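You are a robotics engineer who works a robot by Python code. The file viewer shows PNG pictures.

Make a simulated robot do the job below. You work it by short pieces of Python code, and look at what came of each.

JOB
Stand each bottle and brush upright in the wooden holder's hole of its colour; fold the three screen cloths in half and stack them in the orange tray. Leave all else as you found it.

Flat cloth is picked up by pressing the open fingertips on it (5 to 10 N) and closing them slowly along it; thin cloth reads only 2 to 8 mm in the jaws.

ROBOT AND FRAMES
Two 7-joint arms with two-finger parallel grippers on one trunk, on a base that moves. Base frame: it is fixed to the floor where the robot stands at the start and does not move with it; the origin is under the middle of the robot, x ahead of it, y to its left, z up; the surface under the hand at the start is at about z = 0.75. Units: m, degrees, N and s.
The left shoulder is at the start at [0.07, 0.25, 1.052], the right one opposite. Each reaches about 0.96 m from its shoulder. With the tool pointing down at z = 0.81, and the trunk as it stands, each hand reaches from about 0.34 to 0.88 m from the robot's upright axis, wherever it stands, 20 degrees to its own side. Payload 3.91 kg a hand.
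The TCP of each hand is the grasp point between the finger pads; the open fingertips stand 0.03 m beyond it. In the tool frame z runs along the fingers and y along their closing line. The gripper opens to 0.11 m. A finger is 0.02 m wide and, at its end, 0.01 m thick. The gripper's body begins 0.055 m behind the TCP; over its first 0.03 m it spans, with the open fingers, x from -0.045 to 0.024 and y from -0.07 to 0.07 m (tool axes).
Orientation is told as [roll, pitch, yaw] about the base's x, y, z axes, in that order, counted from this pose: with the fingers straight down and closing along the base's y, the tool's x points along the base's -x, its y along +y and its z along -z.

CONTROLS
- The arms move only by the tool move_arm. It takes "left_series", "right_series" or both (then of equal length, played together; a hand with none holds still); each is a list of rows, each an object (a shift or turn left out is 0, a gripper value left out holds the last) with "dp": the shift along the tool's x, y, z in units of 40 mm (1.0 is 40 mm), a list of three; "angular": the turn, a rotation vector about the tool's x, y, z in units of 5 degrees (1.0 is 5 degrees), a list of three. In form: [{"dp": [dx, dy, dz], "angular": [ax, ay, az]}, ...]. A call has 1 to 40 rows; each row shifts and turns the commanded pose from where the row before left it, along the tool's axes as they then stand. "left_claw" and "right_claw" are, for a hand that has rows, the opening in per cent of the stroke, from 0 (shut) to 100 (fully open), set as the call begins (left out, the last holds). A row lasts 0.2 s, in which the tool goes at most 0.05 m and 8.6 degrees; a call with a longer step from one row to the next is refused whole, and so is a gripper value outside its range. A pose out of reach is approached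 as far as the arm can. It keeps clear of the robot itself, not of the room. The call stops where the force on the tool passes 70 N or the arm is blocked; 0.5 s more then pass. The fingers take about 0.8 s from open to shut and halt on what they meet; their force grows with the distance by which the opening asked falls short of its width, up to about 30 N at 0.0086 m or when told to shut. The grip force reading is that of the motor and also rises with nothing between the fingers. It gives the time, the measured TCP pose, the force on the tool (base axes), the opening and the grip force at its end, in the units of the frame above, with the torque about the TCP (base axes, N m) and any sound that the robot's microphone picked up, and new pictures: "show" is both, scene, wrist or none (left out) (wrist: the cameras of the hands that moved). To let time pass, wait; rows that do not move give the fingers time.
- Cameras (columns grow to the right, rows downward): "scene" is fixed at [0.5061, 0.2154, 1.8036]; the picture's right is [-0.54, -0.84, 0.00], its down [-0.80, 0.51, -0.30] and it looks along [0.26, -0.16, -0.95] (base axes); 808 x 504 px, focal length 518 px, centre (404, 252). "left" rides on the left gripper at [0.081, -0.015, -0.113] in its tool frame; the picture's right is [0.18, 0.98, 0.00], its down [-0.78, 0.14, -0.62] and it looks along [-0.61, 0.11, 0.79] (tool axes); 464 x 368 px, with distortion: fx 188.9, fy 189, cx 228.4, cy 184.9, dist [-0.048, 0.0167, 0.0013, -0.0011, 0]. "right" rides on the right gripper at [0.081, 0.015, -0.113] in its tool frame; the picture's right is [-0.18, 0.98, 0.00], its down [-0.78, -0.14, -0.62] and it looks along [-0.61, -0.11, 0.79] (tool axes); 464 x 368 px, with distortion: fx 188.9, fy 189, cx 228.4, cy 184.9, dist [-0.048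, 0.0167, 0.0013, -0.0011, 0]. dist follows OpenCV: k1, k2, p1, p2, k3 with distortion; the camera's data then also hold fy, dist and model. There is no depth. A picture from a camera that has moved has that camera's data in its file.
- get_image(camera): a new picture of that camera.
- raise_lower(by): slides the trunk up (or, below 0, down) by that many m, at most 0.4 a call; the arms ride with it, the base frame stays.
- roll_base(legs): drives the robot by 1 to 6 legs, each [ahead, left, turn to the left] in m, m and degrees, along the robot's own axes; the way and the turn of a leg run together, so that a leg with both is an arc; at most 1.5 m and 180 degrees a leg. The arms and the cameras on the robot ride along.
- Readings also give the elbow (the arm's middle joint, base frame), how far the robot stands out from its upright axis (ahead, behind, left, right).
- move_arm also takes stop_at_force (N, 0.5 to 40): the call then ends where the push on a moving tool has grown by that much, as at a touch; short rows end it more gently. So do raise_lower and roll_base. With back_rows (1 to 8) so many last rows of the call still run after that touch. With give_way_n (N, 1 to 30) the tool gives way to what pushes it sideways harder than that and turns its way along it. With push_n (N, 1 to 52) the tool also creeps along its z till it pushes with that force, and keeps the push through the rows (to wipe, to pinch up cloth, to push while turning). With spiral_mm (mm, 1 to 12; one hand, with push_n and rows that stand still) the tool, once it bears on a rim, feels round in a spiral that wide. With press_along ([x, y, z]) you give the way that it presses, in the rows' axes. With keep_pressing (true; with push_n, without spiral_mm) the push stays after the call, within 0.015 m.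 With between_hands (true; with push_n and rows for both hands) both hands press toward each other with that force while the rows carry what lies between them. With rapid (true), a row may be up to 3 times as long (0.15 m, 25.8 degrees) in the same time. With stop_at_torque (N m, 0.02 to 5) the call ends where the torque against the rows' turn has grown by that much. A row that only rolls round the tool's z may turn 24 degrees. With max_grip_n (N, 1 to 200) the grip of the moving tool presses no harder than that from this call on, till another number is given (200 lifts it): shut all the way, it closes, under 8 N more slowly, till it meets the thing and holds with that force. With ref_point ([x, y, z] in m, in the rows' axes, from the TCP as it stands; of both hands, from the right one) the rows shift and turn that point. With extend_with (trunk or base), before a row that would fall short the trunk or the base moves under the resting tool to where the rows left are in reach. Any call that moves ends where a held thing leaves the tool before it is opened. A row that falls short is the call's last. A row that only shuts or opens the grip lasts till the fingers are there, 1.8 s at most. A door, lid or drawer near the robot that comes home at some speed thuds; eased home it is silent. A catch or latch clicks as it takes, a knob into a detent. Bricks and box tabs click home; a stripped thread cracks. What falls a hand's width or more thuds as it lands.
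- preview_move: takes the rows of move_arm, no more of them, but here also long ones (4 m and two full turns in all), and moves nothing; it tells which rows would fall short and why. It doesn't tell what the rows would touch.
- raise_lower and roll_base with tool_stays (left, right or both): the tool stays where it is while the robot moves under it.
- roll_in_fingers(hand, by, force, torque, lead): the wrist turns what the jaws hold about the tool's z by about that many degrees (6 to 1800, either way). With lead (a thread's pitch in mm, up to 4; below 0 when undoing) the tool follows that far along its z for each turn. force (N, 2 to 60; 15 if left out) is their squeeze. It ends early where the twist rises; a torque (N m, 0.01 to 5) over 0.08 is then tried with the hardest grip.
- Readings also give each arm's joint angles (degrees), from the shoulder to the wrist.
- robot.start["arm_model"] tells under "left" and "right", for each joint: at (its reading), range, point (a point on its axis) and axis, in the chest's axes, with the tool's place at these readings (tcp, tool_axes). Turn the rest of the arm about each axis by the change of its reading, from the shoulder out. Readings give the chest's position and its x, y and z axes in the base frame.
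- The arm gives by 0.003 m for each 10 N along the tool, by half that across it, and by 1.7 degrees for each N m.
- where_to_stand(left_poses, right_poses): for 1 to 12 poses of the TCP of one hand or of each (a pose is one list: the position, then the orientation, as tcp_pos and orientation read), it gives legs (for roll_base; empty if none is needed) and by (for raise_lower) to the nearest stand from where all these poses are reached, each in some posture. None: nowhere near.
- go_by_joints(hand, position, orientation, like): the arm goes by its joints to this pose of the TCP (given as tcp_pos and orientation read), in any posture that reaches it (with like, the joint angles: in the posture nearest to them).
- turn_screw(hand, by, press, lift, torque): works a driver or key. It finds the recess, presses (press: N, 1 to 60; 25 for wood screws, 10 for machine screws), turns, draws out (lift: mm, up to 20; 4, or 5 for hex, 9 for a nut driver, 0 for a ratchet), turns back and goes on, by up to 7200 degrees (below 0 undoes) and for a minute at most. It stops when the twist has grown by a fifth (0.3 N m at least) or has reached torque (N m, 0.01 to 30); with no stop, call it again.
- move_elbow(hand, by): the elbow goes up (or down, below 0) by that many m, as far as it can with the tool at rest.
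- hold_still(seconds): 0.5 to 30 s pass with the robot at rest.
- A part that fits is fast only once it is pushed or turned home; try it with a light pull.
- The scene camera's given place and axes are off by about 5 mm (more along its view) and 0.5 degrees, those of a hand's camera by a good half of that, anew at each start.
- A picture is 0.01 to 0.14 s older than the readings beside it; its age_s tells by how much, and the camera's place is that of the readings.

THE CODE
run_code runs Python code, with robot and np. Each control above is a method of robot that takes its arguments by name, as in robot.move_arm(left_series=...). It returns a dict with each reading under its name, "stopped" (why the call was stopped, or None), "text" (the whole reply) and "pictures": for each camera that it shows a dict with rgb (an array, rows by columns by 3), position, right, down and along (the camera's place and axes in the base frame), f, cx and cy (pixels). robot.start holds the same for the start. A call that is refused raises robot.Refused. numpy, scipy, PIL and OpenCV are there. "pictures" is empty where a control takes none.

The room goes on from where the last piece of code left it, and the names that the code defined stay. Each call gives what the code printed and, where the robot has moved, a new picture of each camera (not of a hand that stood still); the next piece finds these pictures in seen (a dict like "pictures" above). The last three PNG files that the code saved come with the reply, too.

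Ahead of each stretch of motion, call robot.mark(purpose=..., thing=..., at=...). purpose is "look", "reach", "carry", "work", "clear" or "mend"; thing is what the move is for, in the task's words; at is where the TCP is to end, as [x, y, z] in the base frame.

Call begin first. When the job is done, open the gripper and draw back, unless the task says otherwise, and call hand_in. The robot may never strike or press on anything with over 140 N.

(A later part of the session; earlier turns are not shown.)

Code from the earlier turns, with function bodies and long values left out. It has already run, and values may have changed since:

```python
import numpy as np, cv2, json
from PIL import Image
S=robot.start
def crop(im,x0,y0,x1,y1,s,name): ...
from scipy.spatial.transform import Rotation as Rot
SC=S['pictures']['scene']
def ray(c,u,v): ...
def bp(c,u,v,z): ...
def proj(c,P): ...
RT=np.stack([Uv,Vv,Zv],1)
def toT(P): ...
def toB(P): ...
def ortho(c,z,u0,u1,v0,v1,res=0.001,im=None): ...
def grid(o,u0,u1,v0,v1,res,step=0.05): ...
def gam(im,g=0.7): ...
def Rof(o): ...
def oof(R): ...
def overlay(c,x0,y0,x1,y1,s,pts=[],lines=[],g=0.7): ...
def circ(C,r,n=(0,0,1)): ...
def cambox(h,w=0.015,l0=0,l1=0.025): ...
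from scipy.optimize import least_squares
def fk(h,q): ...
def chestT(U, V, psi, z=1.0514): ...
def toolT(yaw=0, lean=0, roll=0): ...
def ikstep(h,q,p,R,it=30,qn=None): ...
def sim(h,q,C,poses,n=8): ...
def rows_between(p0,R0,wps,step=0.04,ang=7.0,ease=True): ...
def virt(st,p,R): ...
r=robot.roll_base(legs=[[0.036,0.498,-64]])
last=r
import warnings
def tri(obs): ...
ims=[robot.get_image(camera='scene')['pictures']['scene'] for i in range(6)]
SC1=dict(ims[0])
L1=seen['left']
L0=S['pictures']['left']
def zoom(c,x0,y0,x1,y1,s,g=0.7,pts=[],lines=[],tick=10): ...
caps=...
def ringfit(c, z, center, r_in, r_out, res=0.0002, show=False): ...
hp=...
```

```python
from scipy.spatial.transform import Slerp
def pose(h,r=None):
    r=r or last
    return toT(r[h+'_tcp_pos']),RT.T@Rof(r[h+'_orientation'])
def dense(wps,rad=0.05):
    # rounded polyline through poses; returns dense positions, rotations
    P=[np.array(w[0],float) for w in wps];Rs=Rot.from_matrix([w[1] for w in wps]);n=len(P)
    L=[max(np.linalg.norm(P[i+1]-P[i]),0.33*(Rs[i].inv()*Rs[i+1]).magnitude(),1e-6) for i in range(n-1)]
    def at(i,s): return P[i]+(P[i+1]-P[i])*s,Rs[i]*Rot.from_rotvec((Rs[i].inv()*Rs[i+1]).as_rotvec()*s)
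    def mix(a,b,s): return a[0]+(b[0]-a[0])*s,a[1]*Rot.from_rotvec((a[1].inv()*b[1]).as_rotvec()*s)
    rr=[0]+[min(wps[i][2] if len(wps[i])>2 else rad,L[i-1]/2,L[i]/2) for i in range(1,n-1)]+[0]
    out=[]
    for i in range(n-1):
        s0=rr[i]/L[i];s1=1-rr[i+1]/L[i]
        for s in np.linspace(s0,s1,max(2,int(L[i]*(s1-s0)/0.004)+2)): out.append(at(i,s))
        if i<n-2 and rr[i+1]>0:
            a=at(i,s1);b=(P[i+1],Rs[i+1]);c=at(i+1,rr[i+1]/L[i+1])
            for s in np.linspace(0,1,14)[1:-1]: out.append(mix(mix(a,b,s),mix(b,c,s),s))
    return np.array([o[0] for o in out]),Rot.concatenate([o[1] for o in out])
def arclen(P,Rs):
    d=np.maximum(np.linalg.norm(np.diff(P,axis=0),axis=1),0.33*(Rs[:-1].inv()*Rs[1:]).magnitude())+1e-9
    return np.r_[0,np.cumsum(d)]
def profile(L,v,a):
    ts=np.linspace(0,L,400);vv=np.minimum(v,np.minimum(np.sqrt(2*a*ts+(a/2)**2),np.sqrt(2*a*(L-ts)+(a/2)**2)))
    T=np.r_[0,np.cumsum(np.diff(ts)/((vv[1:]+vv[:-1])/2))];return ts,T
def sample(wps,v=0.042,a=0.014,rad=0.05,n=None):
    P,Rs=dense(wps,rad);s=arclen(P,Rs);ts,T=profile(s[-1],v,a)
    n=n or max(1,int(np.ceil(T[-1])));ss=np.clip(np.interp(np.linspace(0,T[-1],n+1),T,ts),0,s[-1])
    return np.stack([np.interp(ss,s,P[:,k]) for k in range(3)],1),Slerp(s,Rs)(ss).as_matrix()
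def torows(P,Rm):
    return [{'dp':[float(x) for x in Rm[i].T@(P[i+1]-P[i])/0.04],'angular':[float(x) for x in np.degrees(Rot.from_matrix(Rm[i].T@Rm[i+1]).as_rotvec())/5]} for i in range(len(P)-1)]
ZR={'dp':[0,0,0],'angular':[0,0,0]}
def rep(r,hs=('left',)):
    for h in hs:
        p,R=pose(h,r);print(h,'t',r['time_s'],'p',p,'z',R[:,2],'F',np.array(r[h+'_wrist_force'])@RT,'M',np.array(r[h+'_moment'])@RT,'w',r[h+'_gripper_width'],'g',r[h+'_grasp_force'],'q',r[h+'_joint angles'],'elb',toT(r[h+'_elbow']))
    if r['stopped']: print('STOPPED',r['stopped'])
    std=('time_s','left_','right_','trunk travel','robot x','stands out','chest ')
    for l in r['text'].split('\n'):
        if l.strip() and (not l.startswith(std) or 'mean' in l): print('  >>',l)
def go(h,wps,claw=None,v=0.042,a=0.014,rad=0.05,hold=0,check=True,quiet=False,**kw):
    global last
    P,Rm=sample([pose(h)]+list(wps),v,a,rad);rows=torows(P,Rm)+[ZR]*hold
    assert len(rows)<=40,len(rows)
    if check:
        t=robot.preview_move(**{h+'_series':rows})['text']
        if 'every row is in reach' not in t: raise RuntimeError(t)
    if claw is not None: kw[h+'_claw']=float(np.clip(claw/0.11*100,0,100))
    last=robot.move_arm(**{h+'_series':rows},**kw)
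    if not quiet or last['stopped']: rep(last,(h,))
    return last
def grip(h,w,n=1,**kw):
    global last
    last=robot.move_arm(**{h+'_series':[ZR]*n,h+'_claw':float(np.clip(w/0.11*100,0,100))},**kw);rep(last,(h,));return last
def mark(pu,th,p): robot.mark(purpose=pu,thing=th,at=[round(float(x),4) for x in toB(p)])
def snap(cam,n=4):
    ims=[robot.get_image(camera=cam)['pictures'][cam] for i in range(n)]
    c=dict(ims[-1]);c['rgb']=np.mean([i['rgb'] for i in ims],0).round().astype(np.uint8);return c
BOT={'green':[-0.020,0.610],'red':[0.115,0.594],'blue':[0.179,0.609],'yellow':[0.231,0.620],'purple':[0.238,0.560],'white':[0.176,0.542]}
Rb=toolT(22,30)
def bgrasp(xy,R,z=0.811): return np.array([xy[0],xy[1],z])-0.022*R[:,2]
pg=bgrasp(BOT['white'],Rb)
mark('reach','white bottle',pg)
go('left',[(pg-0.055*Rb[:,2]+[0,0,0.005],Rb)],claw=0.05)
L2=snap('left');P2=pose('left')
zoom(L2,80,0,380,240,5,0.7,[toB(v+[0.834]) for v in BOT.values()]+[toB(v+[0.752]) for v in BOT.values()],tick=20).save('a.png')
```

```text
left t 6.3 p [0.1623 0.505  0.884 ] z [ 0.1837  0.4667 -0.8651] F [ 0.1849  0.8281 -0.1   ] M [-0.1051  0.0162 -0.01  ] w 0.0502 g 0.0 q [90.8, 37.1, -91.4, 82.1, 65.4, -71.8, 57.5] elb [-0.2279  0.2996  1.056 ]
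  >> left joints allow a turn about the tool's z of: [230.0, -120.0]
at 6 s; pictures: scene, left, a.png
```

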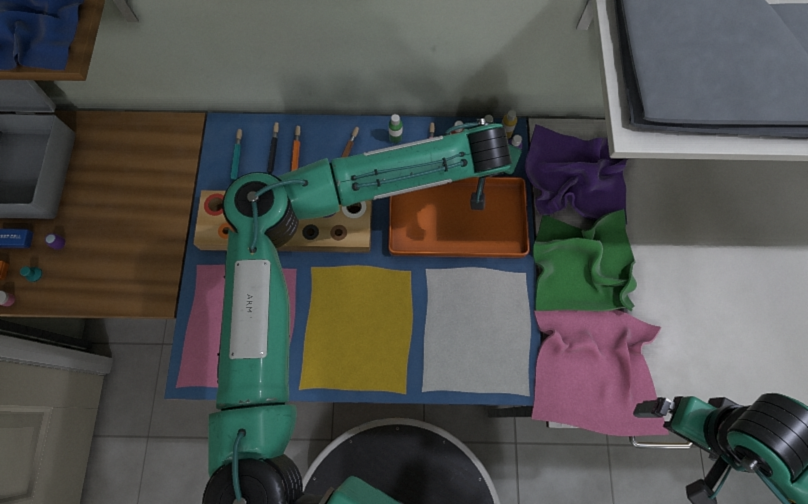

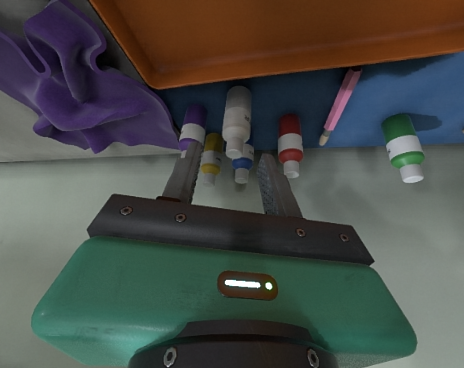

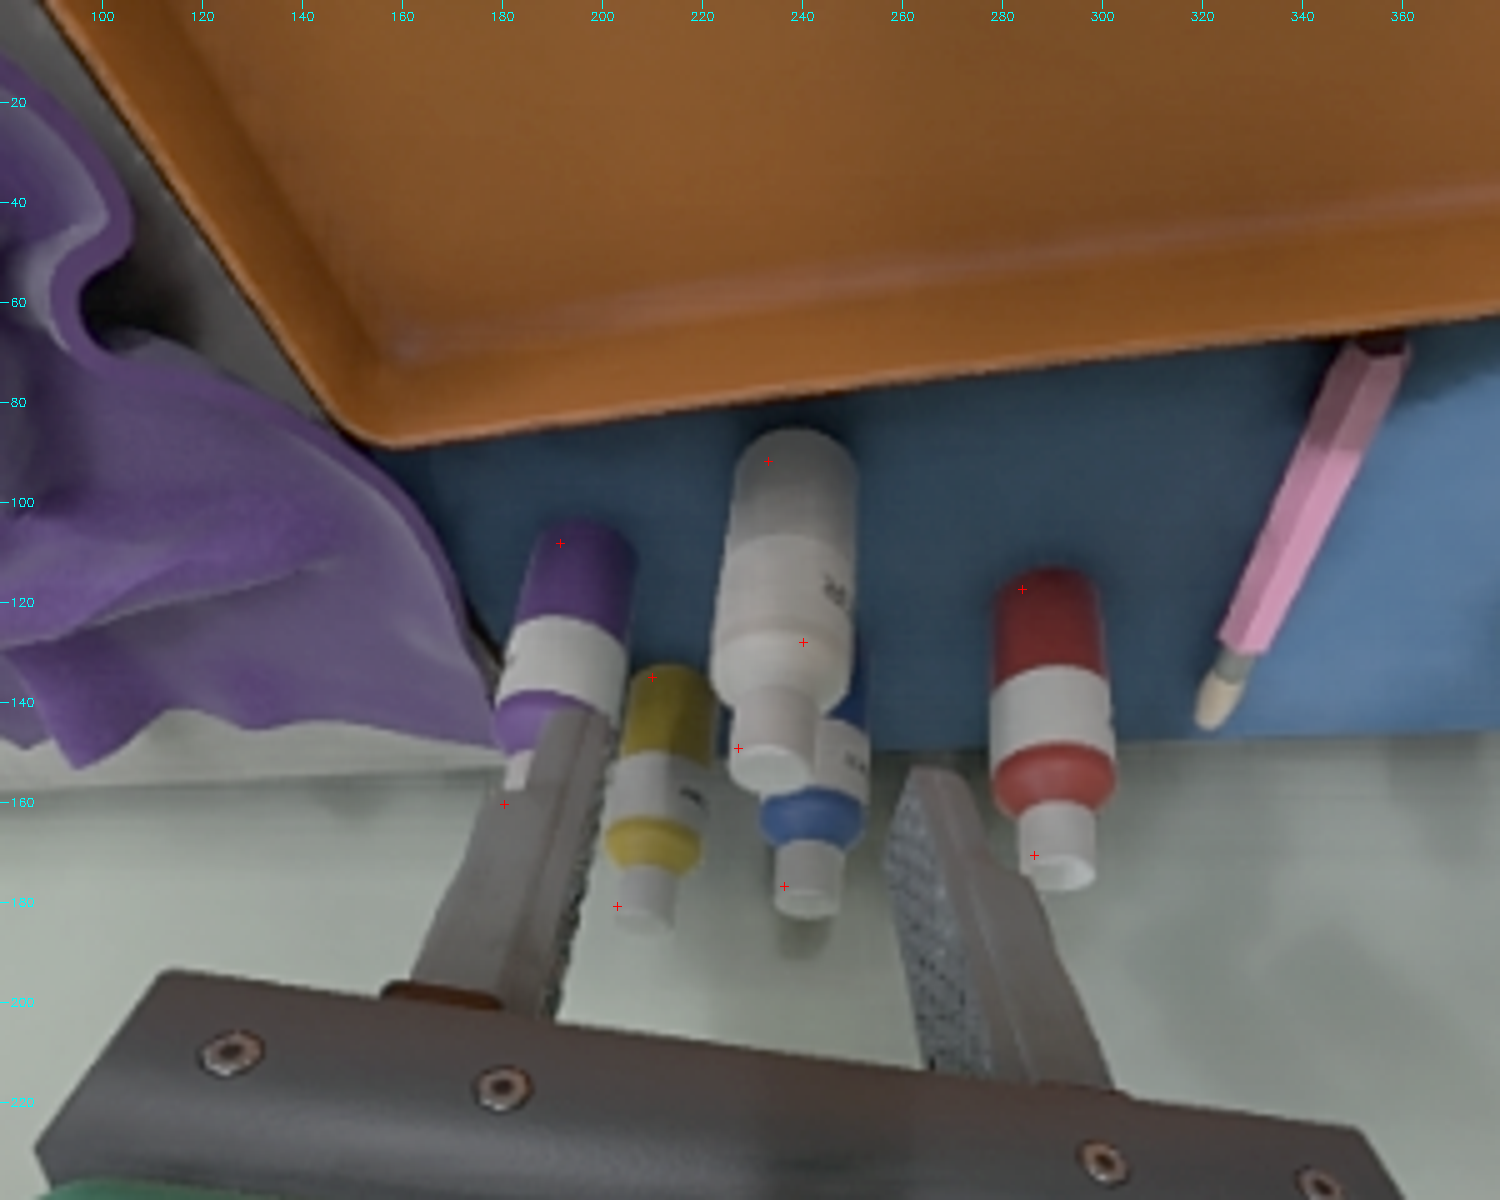

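```python
def camtool(c,ps):
    p,R=ps;d=dict(c);d['position']=R.T@(toT(c['position'])-p)
    for k in('right','down','along'): d[k]=R.T@(RT.T@c[k])
    return d
T2=camtool(L2,P2);print({k:T2[k] for k in('position','right','down','along')})
T1=dict(T2);T1['rgb']=L1['rgb']
def fing(w):
    L=[]
    for s in(-1,1):
        y=s*w/2
        L.append([[0.01,y,-0.04],[0.01,y,0.03],[-0.01,y,0.03],[-0.01,y,-0.04]])
        L.append([[0.01,y,0.03],[0.01,y+s*0.01,0.03],[0.01,y+s*0.01,0]])
    return L
zoom(T2,150,125,320,225,9,0.7,[],fing(0.0502)).save('a.png')
zoom(T1,90,120,360,230,6,0.7,[],fing(0.1098)).save('b.png')
```

```text
{'position': array([ 0.0804, -0.0142, -0.1123]), 'right': array([ 0.1787,  0.9839, -0.0001]), 'down': array([-0.7748,  0.1407, -0.6164]), 'along': array([-0.6064,  0.1102,  0.7874])}
at 6 s; pictures: a.png, b.png
```

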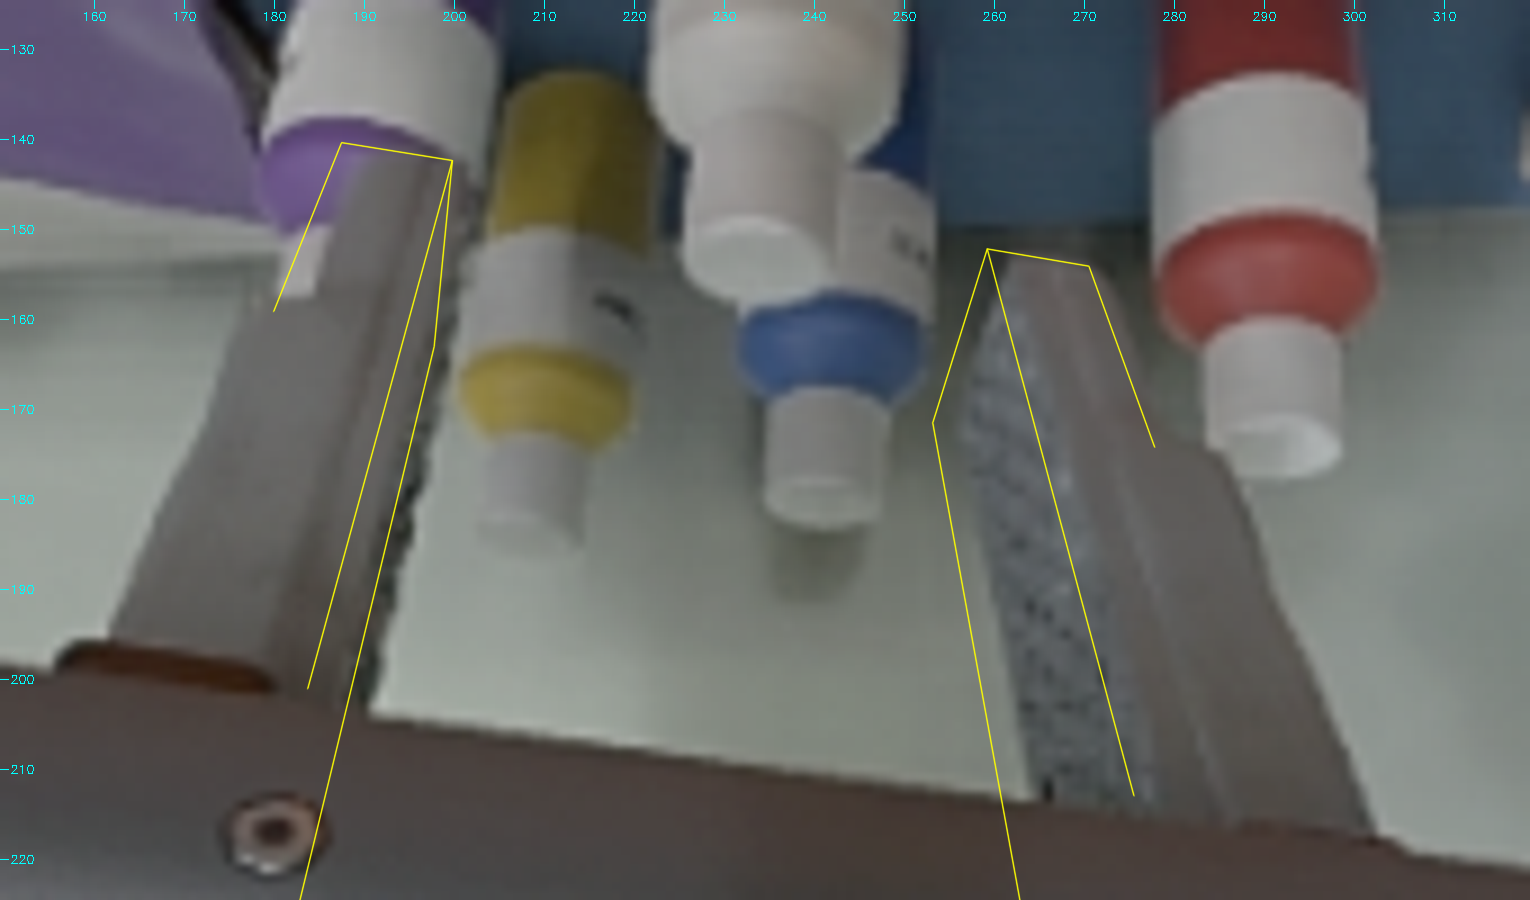

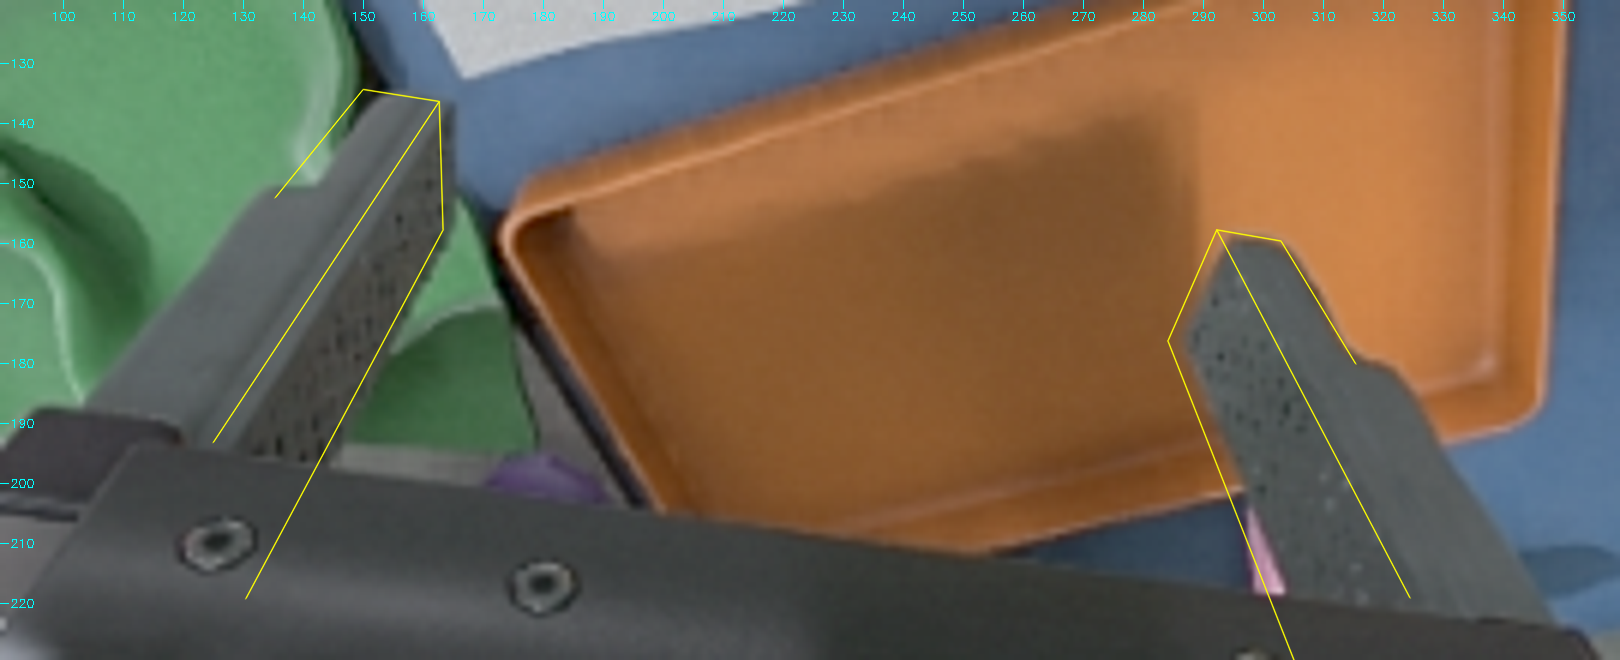

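```python
DC={'left':np.array([0.0005,-0.0017,0.0]),'right':np.zeros(3)}
def fixcam(c,h='left',ps=None):
    ps=ps or pose(h);d=dict(c);d['position']=np.array(c['position'])+RT@ps[1]@DC[h];d['ps']=ps;return d
def hs(h='left',n=4): return fixcam(snap(h,n),h)
L2f=fixcam(L2,'left',P2)
obs={'white':(234,153.3),'red':(291,174.2),'blue':(241,180.3),'yellow':(208.5,183.3),'green':(413.3,179)}
for k,uv in obs.items(): print(k,tri([(SC,*caps[k]),(L2f,*uv)]))
def bottle_lines(b,R=np.eye(3),rb=0.0145):
    return [toB(circ(np.array(b)+R@[0,0,z],r,R[:,2])) for z,r in[(0,rb),(0.058,rb),(0.066,0.0095),(0.082,0.0095)]]
def f(x): return np.concatenate([proj(L2f,toB(toT(bp(SC,*caps[k],x[3]))+x[:3]))[0]-uv for k,uv in obs.items()]+[[(x[3]-0.836)*200]])
s=least_squares(f,[0,0,0,0.836]);print(s.x,s.fun)
BOT={k:(toT(bp(SC,*caps[k],s.x[3]))+s.x[:3]) for k in caps};print(BOT)
ls=sum([bottle_lines(b-[0,0,0.082]) for b in BOT.values()],[])
zoom(L2f,170,75,310,190,10,0.7,[],ls).save('a.png')
zoom(L2f,370,105,440,190,10,0.7,[],ls).save('b.png')
```

```text
white (array([0.1729, 0.5401, 0.8394]), [0.0032, 0.0032])
red (array([0.1133, 0.5904, 0.8404]), [0.002, 0.002])
blue (array([0.1762, 0.6057, 0.8399]), [0.0027, 0.0027])
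yellow (array([0.2274, 0.6204, 0.8367]), [0.0032, 0.0032])
green (array([-0.0197,  0.6054,  0.8413]), [0.0005, 0.0005])
[-0.0055  0.0031  0.001   0.836 ] [-0.4442  0.2812  0.4251  0.2921  0.3431 -0.3117 -0.1099  0.4726 -0.1122 -0.6891  0.    ]
{'green': array([-0.025 ,  0.6123,  0.837 ]), 'red': array([0.1103, 0.5969, 0.837 ]), 'blue': array([0.1741, 0.611 , 0.837 ]), 'yellow': array([0.225 , 0.6228, 0.837 ]), 'purple': array([0.232 , 0.5623, 0.837 ]), 'white': array([0.1712, 0.5446, 0.837 ])}
at 6 s; pictures: a.png, b.png
```

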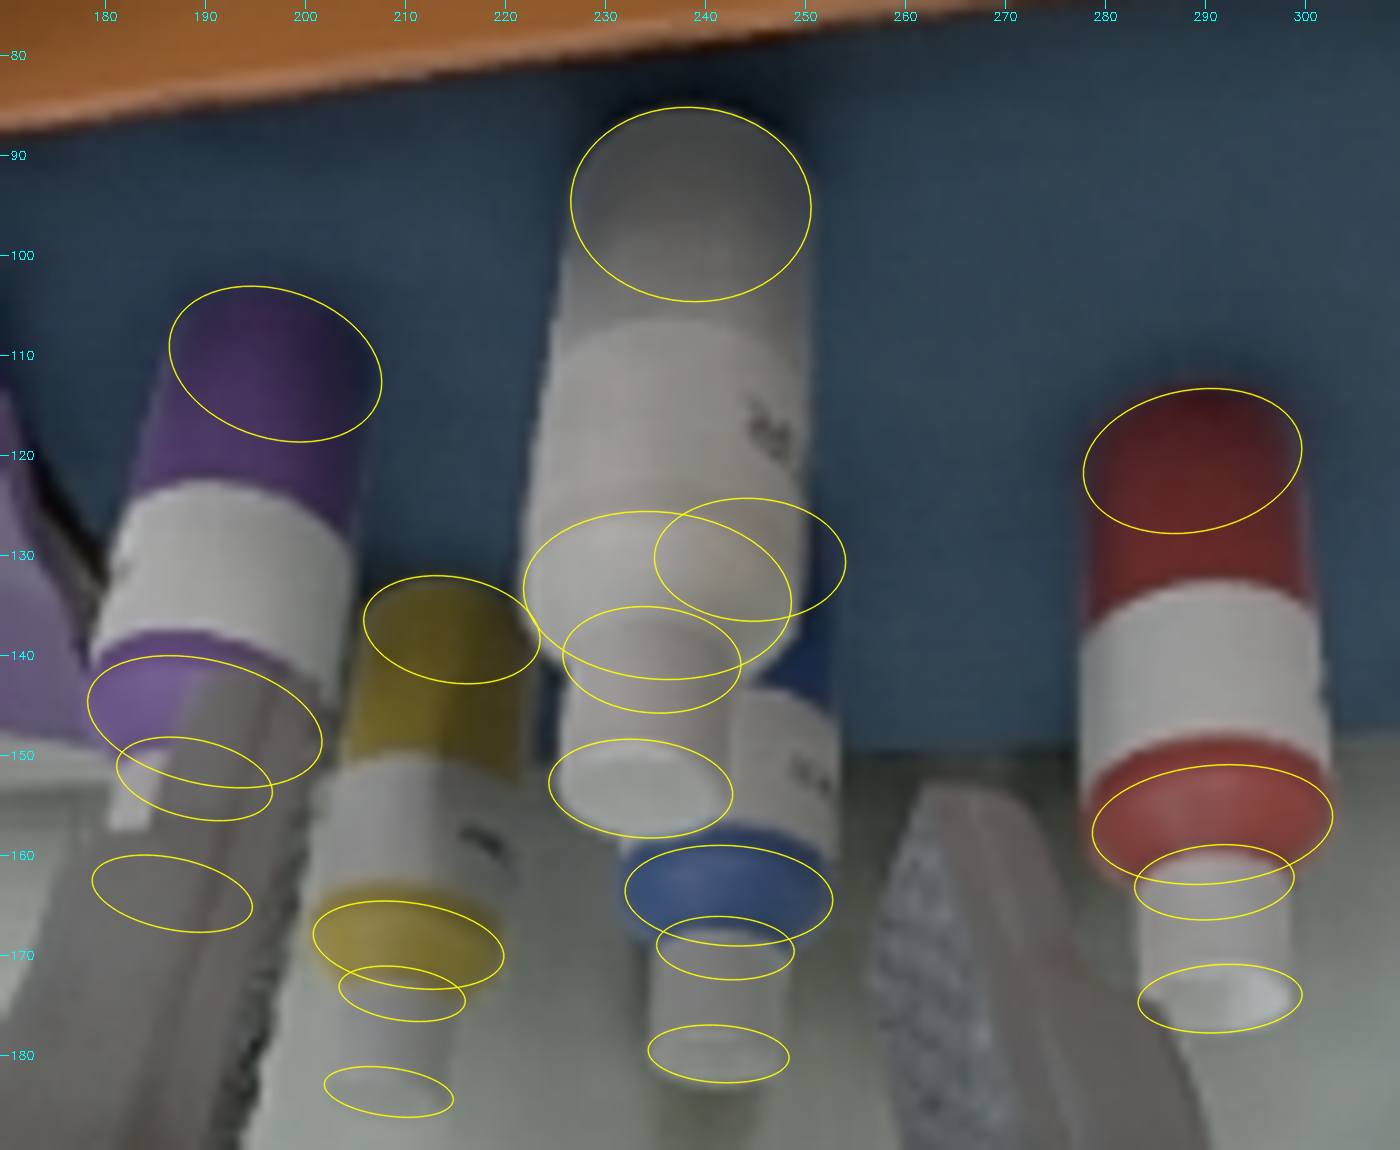

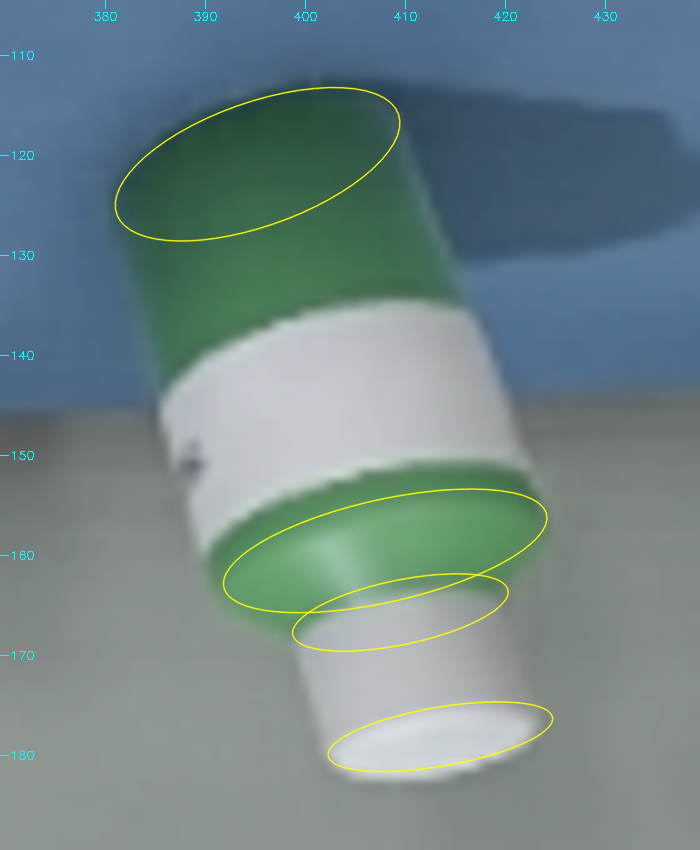

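```python
ZT=0.755
pg=bgrasp(BOT['white'],Rb,ZT+0.055)
mark('reach','white bottle',pg)
go('left',[(pg-0.035*Rb[:,2],Rb),(pg,Rb)],v=0.03)
Lpre=hs()
grip('left',0,max_grip_n=14)
L3=hs()
ls=bottle_lines([*BOT['white'][:2],ZT],rb=0.015)
a=zoom(Lpre,170,60,300,220,6,0.7,[],ls);b=zoom(L3,170,60,300,220,6,0.7,[],ls)
Image.fromarray(np.hstack([a,b])).save('a.png')
```

```text
left t 7.7 p [0.1668 0.5346 0.829 ] z [ 0.1902  0.4641 -0.8651] F [ 0.4689  1.127  -0.1   ] M [-0.1349  0.0446 -0.01  ] w 0.0502 g 0.1 q [86.2, 34.7, -92.3, 74.6, 63.9, -65.5, 54.6] elb [-0.2119  0.2991  1.03  ]
  >> left joints allow a turn about the tool's z of: [230.0, -180.0]
left t 9.3 p [0.1669 0.5341 0.8286] z [ 0.1868  0.4605 -0.8678] F [ 0.2157  0.9662 -0.3   ] M [-0.102  0.03  -0.01 ] w 0.0289 g 14.4 q [86.2, 34.6, -92.2, 74.4, 64.1, -65.8, 54.4] elb [-0.2109  0.2995  1.03  ]
  >> left_mean force: [0.46, -0.69, -0.38]
  >> right_mean force: [0.11, 0.22, 0.08]
  >> left joints allow a turn about the tool's z of: [230.0, -180.0]
at 9 s; pictures: scene, left, a.png
```

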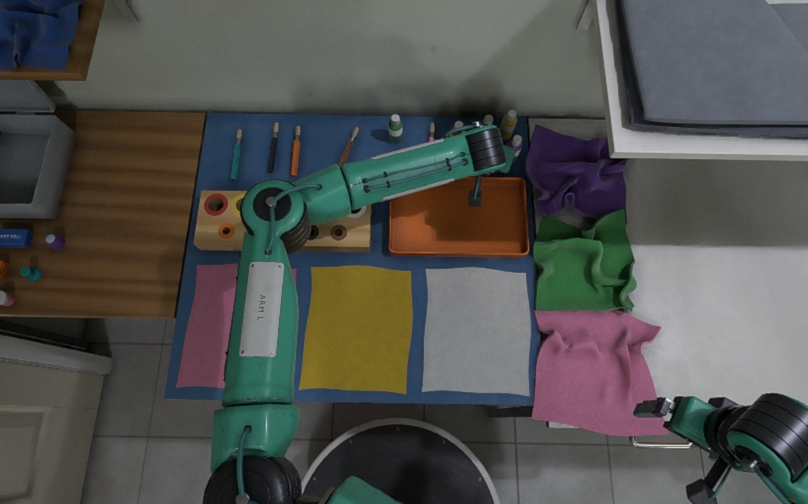

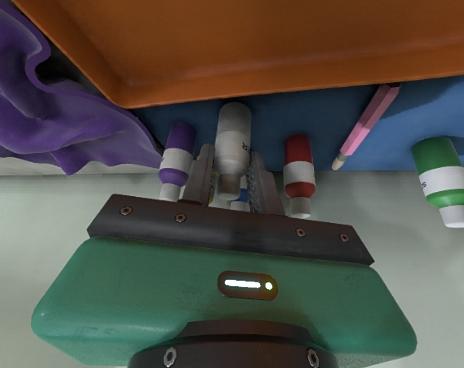

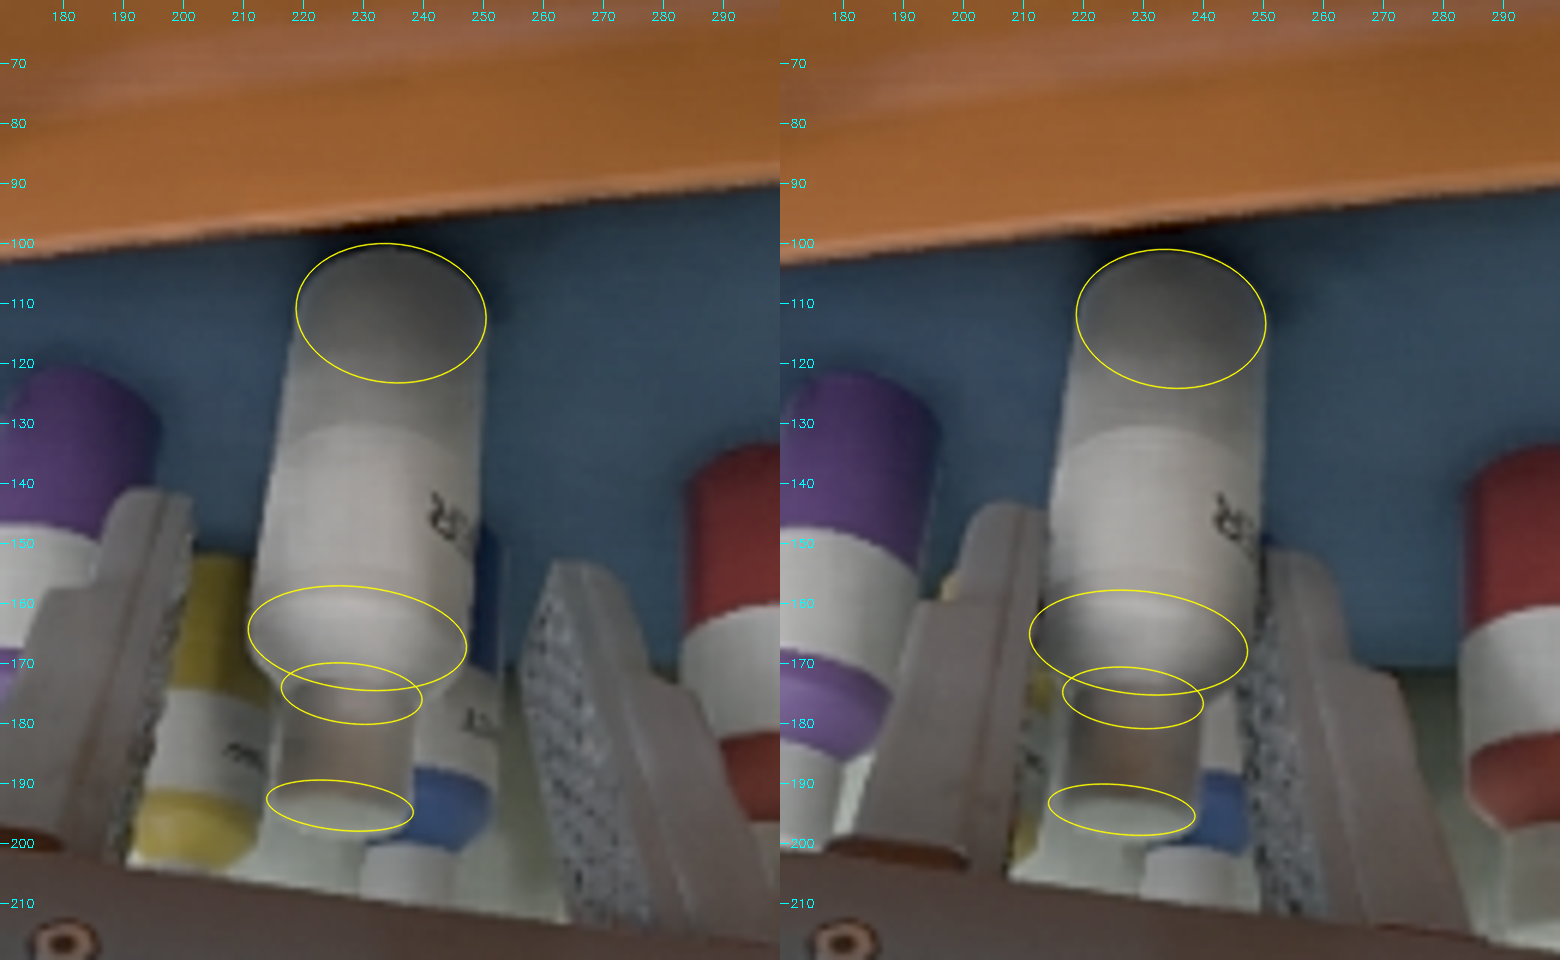

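```python
HOLE={}
for k,uv in hp.items():
    b=k.startswith('b_');f=ringfit(SC,0.795,toT(bp(SC,*uv,0.795)),0.008 if b else 0.016,0.018 if b else 0.026)
    HOLE[k]=np.r_[f[:,:2].mean(0)+[-0.004,0.003],0.797]
print(HOLE)
def carry_bottle(k,via=[]):
    p,R=pose('left')
    tgt=bgrasp(HOLE[k],Rb,HOLE[k][2]+0.010+0.055)
    mark('carry',k+' bottle',bgrasp(HOLE[k],Rb,0.814))
    go('left',via+[(tgt,Rb)])
p,R=pose('left')
tg=bgrasp(HOLE['white'],Rb,0.797+0.065)
carry_bottle('white',[(p+[0,0,0.075],Rb),(tg+[0.02,0.008,0.025],Rb,0.03)])
L4=hs()
def footT(ps): return ps[0]+0.022*ps[1][:,2]-[0,0,0.055]
ls=bottle_lines(footT(L4['ps']),rb=0.015)+[toB(circ(h,0.017 if k.startswith('b_') else 0.025)) for k,h in HOLE.items()]
zoom(L4,130,20,400,220,6,0.8,[],ls).save('a.png')
```

```text
{'red': array([-0.4013,  0.4296,  0.797 ]), 'yellow': array([-0.3431,  0.4287,  0.797 ]), 'green': array([-0.2848,  0.4276,  0.797 ]), 'blue': array([-0.2265,  0.4265,  0.797 ]), 'purple': array([-0.1683,  0.4253,  0.797 ]), 'white': array([-0.1102,  0.4242,  0.797 ]), 'b_orange': array([-0.3733,  0.3709,  0.797 ]), 'b_pink': array([-0.315 ,  0.3699,  0.797 ]), 'b_teal': array([-0.2567,  0.3688,  0.797 ]), 'b_black': array([-0.1985,  0.3675,  0.797 ]), 'b_brown': array([-0.1401,  0.3668,  0.797 ])}
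left t 12.1 p [-0.1156  0.4151  0.8791] z [ 0.1896  0.4627 -0.866 ] F [ 0.2693  0.8818 -0.5   ] M [-0.1127  0.0469  0.    ] w 0.0289 g 14.4 q [89.9, 79.8, -91.0, 118.8, 66.4, -69.0, 51.7] elb [-0.4918  0.1745  1.052 ]
  >> left joints allow a turn about the tool's z of: [220.0, -120.0]
at 12 s; pictures: scene, left, a.png
```

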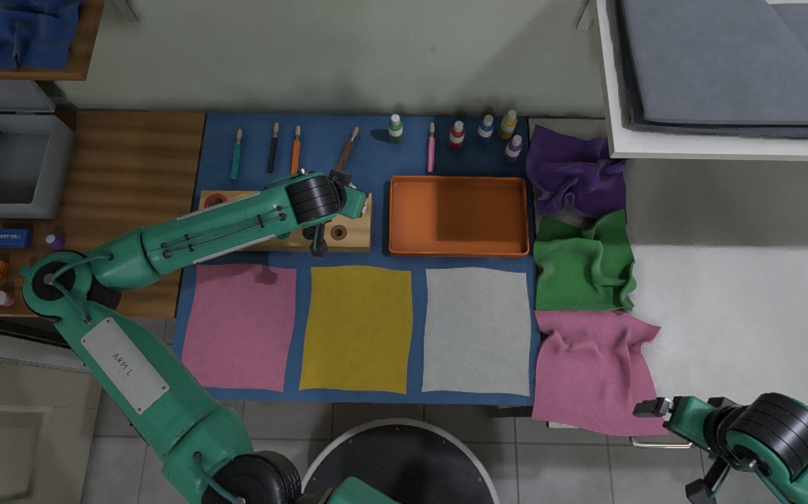

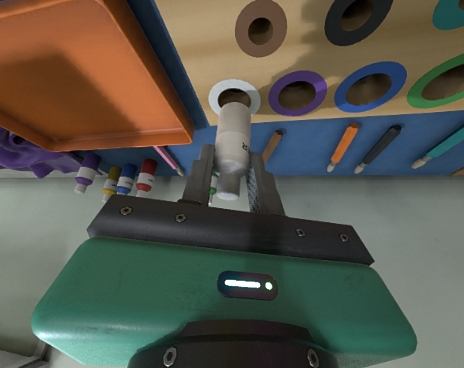

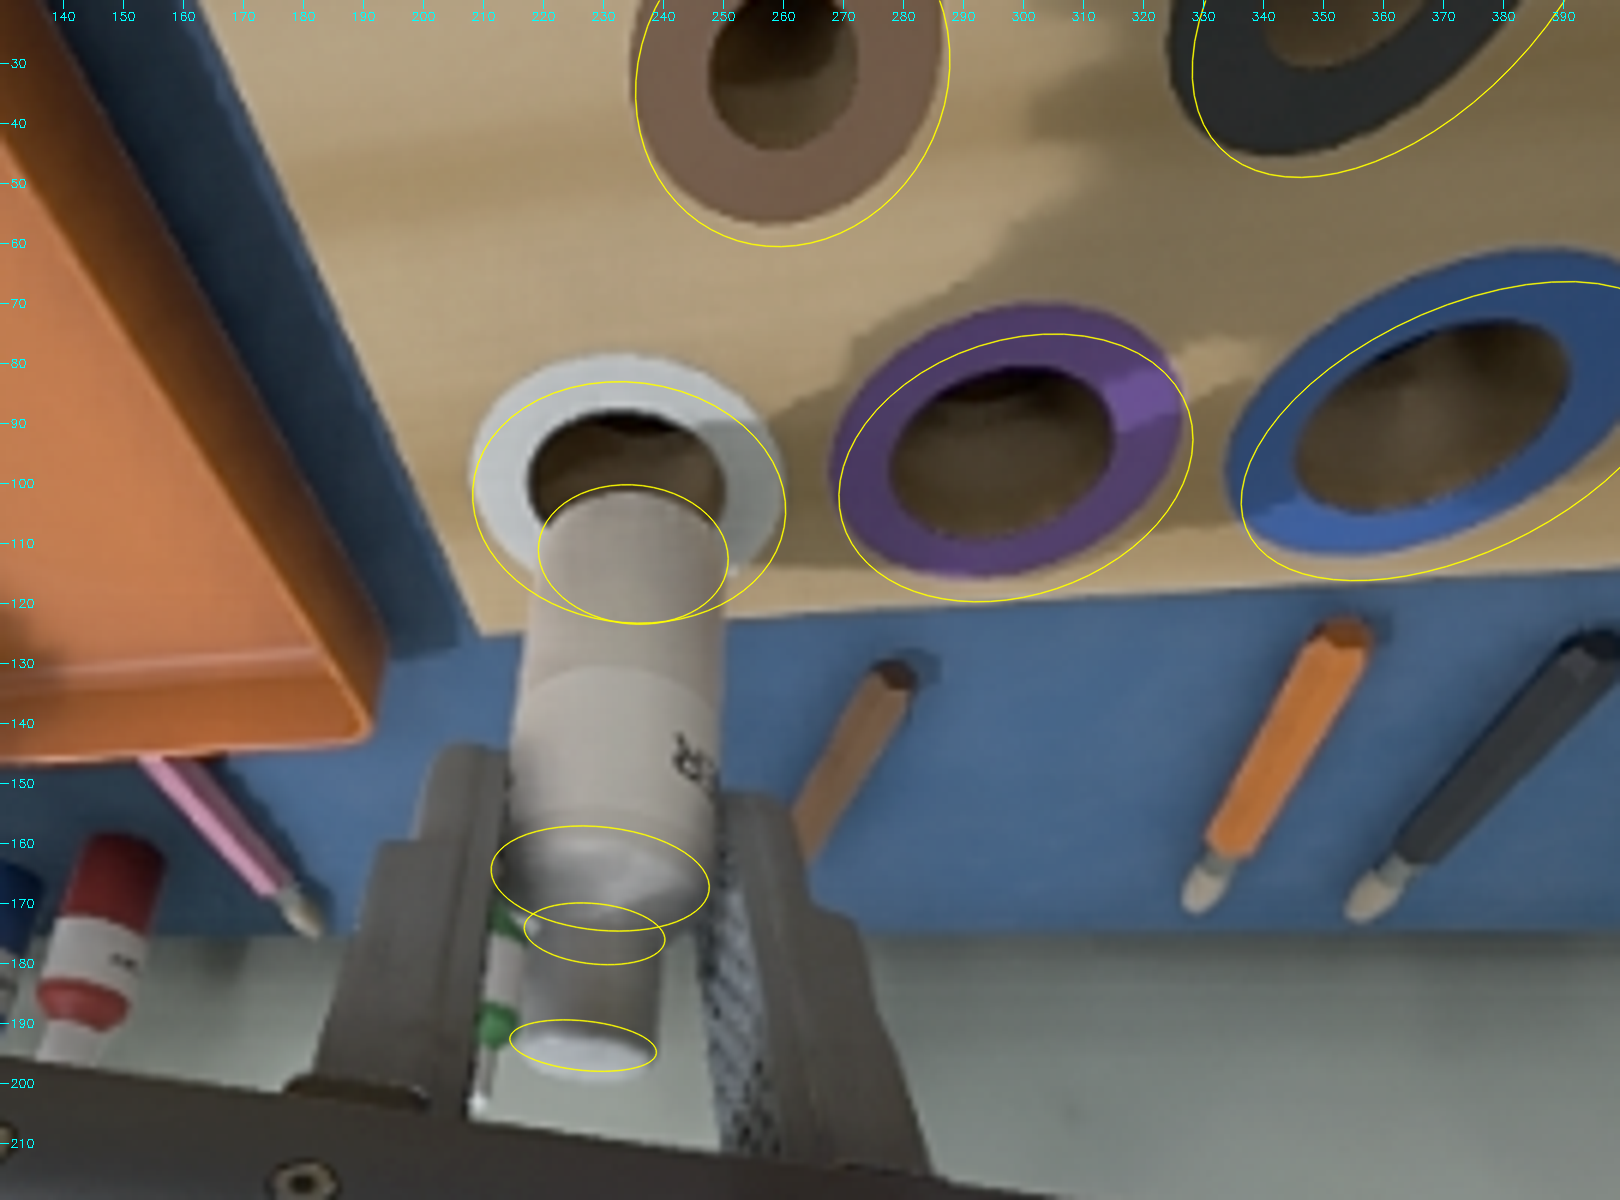

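```python
# holder model: regular layout
KS=list(HOLE);pitch=0.0582
HM={k:np.array([(i-2.5)*pitch,0,0]) for i,k in enumerate(KS[:6])};HM.update({k:np.array([(i-2)*pitch,-0.0582,0]) for i,k in enumerate(KS[6:])})
HX=np.array([-0.2557,0.427,0.797,0,0,-0.0186])
def holes(x): 
    R=Rot.from_rotvec(x[3:]).as_matrix();return {k:x[:3]+R@v for k,v in HM.items()},R
def edges(c,px,nrm,w=3.0,thr=10):
    im=c['rgb'].astype(np.float32);s=np.arange(-w,w+0.01,0.25)
    X=(px[:,0,None]+nrm[:,0,None]*s).astype(np.float32);Y=(px[:,1,None]+nrm[:,1,None]*s).astype(np.float32)
    pr=cv2.remap(im,X,Y,cv2.INTER_CUBIC,borderMode=cv2.BORDER_REPLICATE)
    g=np.linalg.norm(pr[:,4:]-pr[:,:-4],axis=2);sm=s[2:-2];i=g.argmax(1);gm=g.max(1)
    wt=np.clip(g-0.6*gm[:,None],0,None)*(np.abs(sm[None]-sm[i][:,None])<1.3);off=(wt*sm).sum(1)/(wt.sum(1)+1e-9)
    H,W=im.shape[:2]
    ok=(gm>thr)&(i>0)&(i<len(sm)-1)&(px[:,0]>4)&(px[:,0]<W-4)&(px[:,1]>4)&(px[:,1]<H-4)
    return px+nrm*off[:,None],ok
def selfmask(px,w):  # True where the left gripper hides the picture
    x,y=px[:,0],px[:,1]
    body=y>186+(x-110)*0.105
    xl=231-w*1200;xr=231+w*1200
    fl=(y>130)&(x<xl/2+231/2+8)&(x>xl/2+231/2-50);fr=(y>140)&(x>xr/2+231/2-10)&(x<xr/2+231/2+55)
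    return body|fl|fr
def fit_holder(c,x0,w=0.03,mask=None,tiltsd=0.004,ws=(6,4,2.5,2)):
    th=np.linspace(0,2*np.pi,48,endpoint=False);x=np.array(x0,float)
    M=[];Tn=[];Rr=[]
    for k,v in HM.items():
        for j,r in enumerate((0.0080,0.0172) if k.startswith('b_') else (0.0160,0.0252)):
            for t in th: M.append(v+r*np.array([np.cos(t),np.sin(t),0]));Tn.append([-np.sin(t),np.cos(t),0]);Rr.append(j)
    M=np.array(M);Tn=np.array(Tn);Rr=np.array(Rr)
    W=lambda x,M:toB(x[:3]+M@Rot.from_rotvec(x[3:]).as_matrix().T)
    for ww in ws:
        Pw=W(x,M);px=proj(c,Pw);tn=proj(c,W(x,M+1e-4*Tn))-px;tn/=np.linalg.norm(tn,axis=1)[:,None];nr=np.stack([-tn[:,1],tn[:,0]],1)
        e,ok=edges(c,px,nr,ww);d=Pw-c['position'];ok&=(d@c['along'])>0.5*np.linalg.norm(d,axis=1);ok&=~selfmask(px,w)
        if mask is not None: ok&=~mask(px)
        if ww>3: ok&=Rr==1
        f=lambda x:np.r_[((proj(c,W(x,M[ok]))-e[ok])*nr[ok]).sum(1),x[3:5]/tiltsd*1.0]
        s=least_squares(f,x,loss='soft_l1' if ww>3 else 'cauchy',f_scale=0.4,x_scale=[1,1,1,5,5,5]);x=s.x
    return x,ok.sum(),np.median(np.abs(s.fun))
def holder_lines(x):
    H,R=holes(x);return [toB(circ(h,r,R[:,2])) for k,h in H.items() for r in((0.008,0.0172) if k.startswith('b_') else (0.016,0.0252))]
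RB=0.015
def fit_foot(c,f0):
    cam=toT(c['position']);x=np.array(f0[:2]);z=f0[2]
    def pts(x):
        a=np.arctan2(*(cam[:2]-x)[::-1]);D=np.linalg.norm(cam[:2]-x);b=np.arccos(RB/D)
        t=a+np.linspace(-1.1,1.1,24);P=[np.stack([x[0]+RB*np.cos(t),x[1]+RB*np.sin(t),np.full(24,z)],1)];T=[np.stack([-np.sin(t),np.cos(t),0*t],1)]
        for s in(-1,1):
            zz=np.linspace(0.004,0.024,12);P.append(np.stack([np.full(12,x[0]+RB*np.cos(a+s*b)),np.full(12,x[1]+RB*np.sin(a+s*b)),z+zz],1));T.append(np.tile([0,0,1.],(12,1)))
        return np.vstack(P),np.vstack(T)
    for ww in(3,2):
        P,T=pts(x);px=proj(c,toB(P));tn=proj(c,toB(P+1e-4*T))-px;tn/=np.linalg.norm(tn,axis=1)[:,None];nr=np.stack([-tn[:,1],tn[:,0]],1)
        e,ok=edges(c,px,nr,ww,6)
        s=least_squares(lambda x:((proj(c,toB(pts(x)[0]))-e)*nr).sum(1)[ok],x,loss='soft_l1',f_scale=0.3);x=s.x
    return np.r_[x,z],ok.sum(),np.median(np.abs(s.fun))
bmask=lambda px:(px[:,0]>212)&(px[:,0]<255)&(px[:,1]>97)
def align_bottle(k,c,x0):
    x,n,e=fit_holder(c,x0,0.029,bmask);f0=footT(c['ps']);f,n2,e2=fit_foot(c,f0)
    d=holes(x)[0][k]-f
    print('holder',x,n,round(e,2),'foot off',f-f0,n2,round(e2,2),'d',d)
    zoom(c,130,20,400,220,6,0.8,[],bottle_lines(f,rb=RB)[:1]+holder_lines(x)).save('a.png')
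    return x,d
HX1,d=align_bottle('white',L4,HX+[0,-0.003,-0.002,0,0,0])
```

```text
holder [-0.2545  0.4275  0.7912  0.0006  0.0009 -0.0192] 458 0.35 foot off [0.0004 0.0014 0.    ] 45 0.15 d [ 0.002  -0.0021 -0.014 ]
at 12 s; pictures: a.png
```

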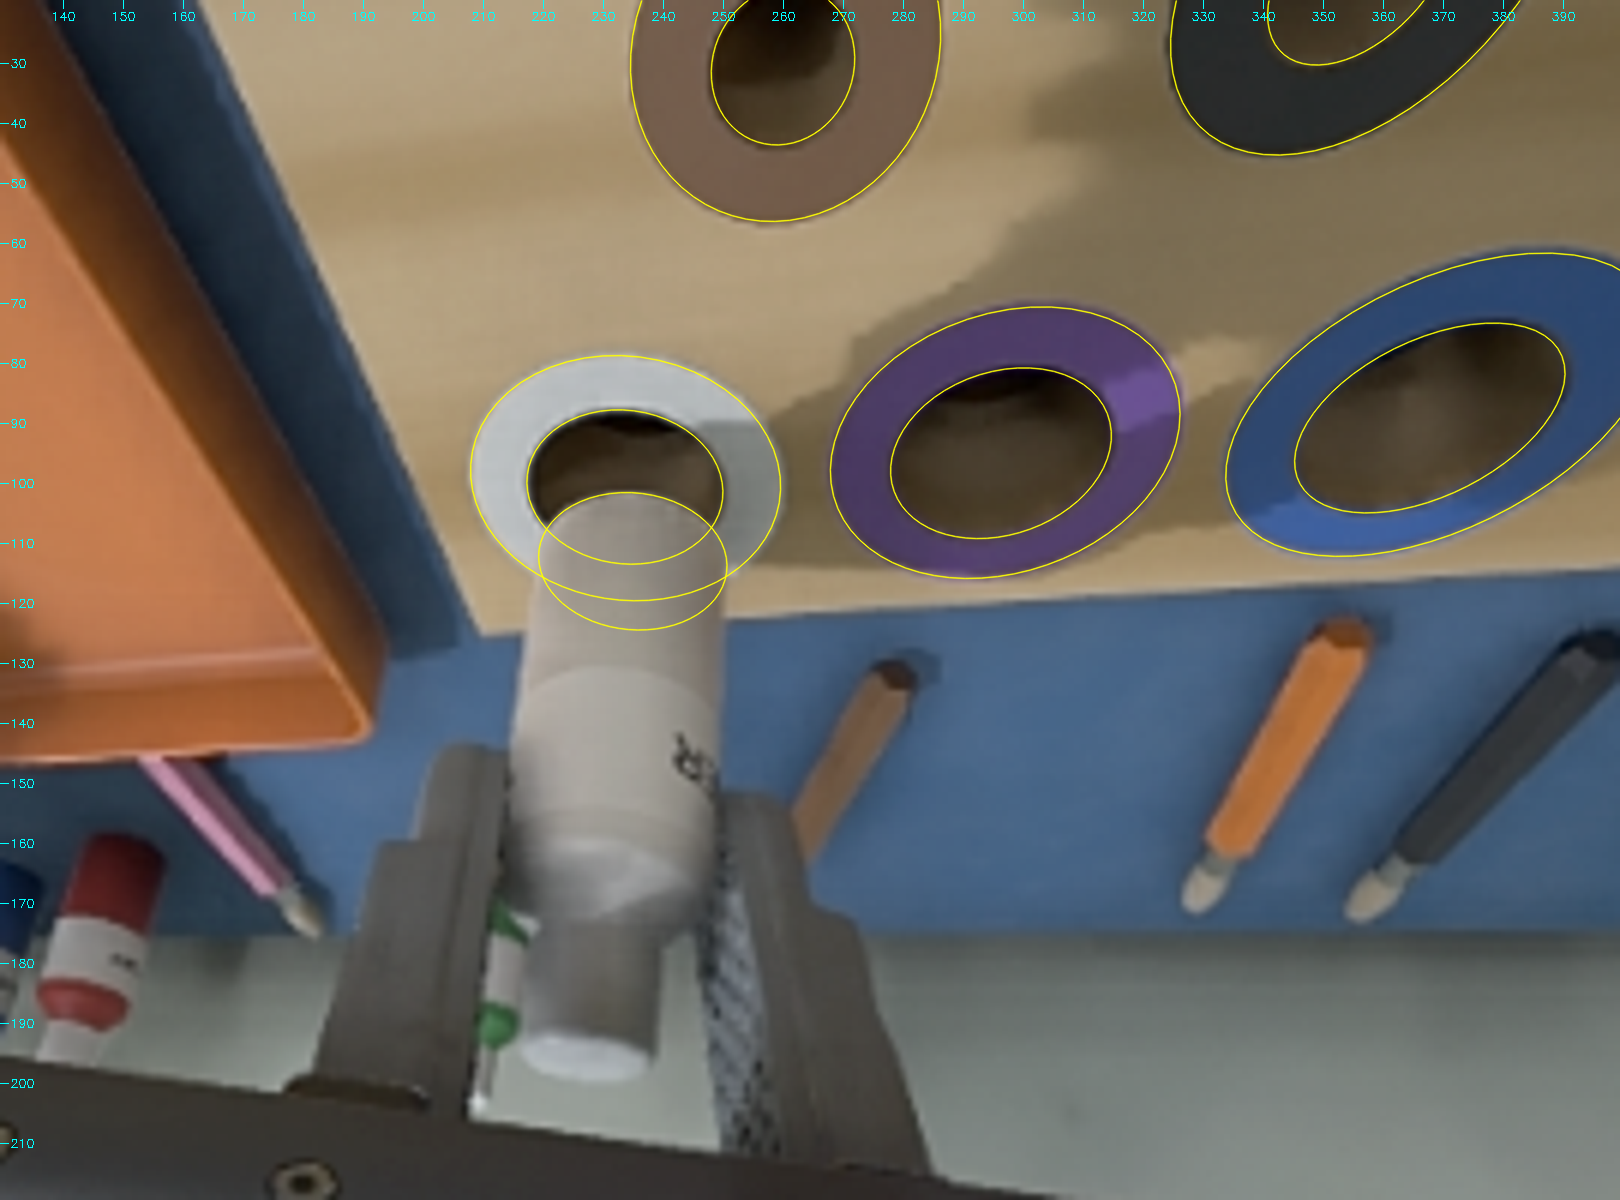

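```python
def rel(h,ds,claw=None,quiet=False,**kw):
    global last
    R=pose(h)[1];rows=[{'dp':[float(x) for x in R.T@np.array(d,float)/0.04],'angular':[0,0,0]} for d in ds]
    if claw is not None: kw[h+'_claw']=float(np.clip(claw/0.11*100,0,100))
    last=robot.move_arm(**{h+'_series':rows},**kw)
    if not quiet or last['stopped']: rep(last,(h,))
    return last
def insert(d,depth=0.037,f=4):
    h=-d[2];a=max(h-0.003,0.0)
    ds=[[d[0]*0.7,d[1]*0.7,-a*0.45],[d[0]*0.3,d[1]*0.3,-a*0.55]]+[[0,0,-0.0025]]*3
    rem=depth+h-a-0.0075;n=max(0,int((rem-0.006)/0.005+0.5))
    if n: ds+=[[0,0,-(rem-0.006)/n]]*n+[[0,0,-0.002]]*3
    else: ds+=[[0,0,-rem/2]]*2
    p0=pose('left')[0];rel('left',ds,stop_at_force=f);print('depth',p0[2]-pose('left')[0][2]-h)
insert(d)
L5=hs();zoom(L5,130,60,400,230,6,0.8).save('a.png')
```

```text
left t 15.1 p [-0.1124  0.4136  0.8351] z [ 0.1896  0.4627 -0.866 ] F [0.4301 0.6285 0.2   ] M [-0.1181  0.0553  0.    ] w 0.0289 g 14.6 q [85.1, 79.0, -92.8, 118.4, 61.3, -64.5, 54.7] elb [-0.4881  0.1781  1.0429]
STOPPED stopped in row 12 (left hand): the force on the tool changed by as much as was asked; the commanded pose now lies on the row's line, as far along as the tool got
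  >> left joints allow a turn about the tool's z of: [230.0, -120.0]
  >> stopped in row 12 (left hand): the force on the tool changed by as much as was asked; the commanded pose now lies on the row's line, as far along as the tool got
depth 0.030017223115958558
at 15 s; pictures: scene, left, a.png
```

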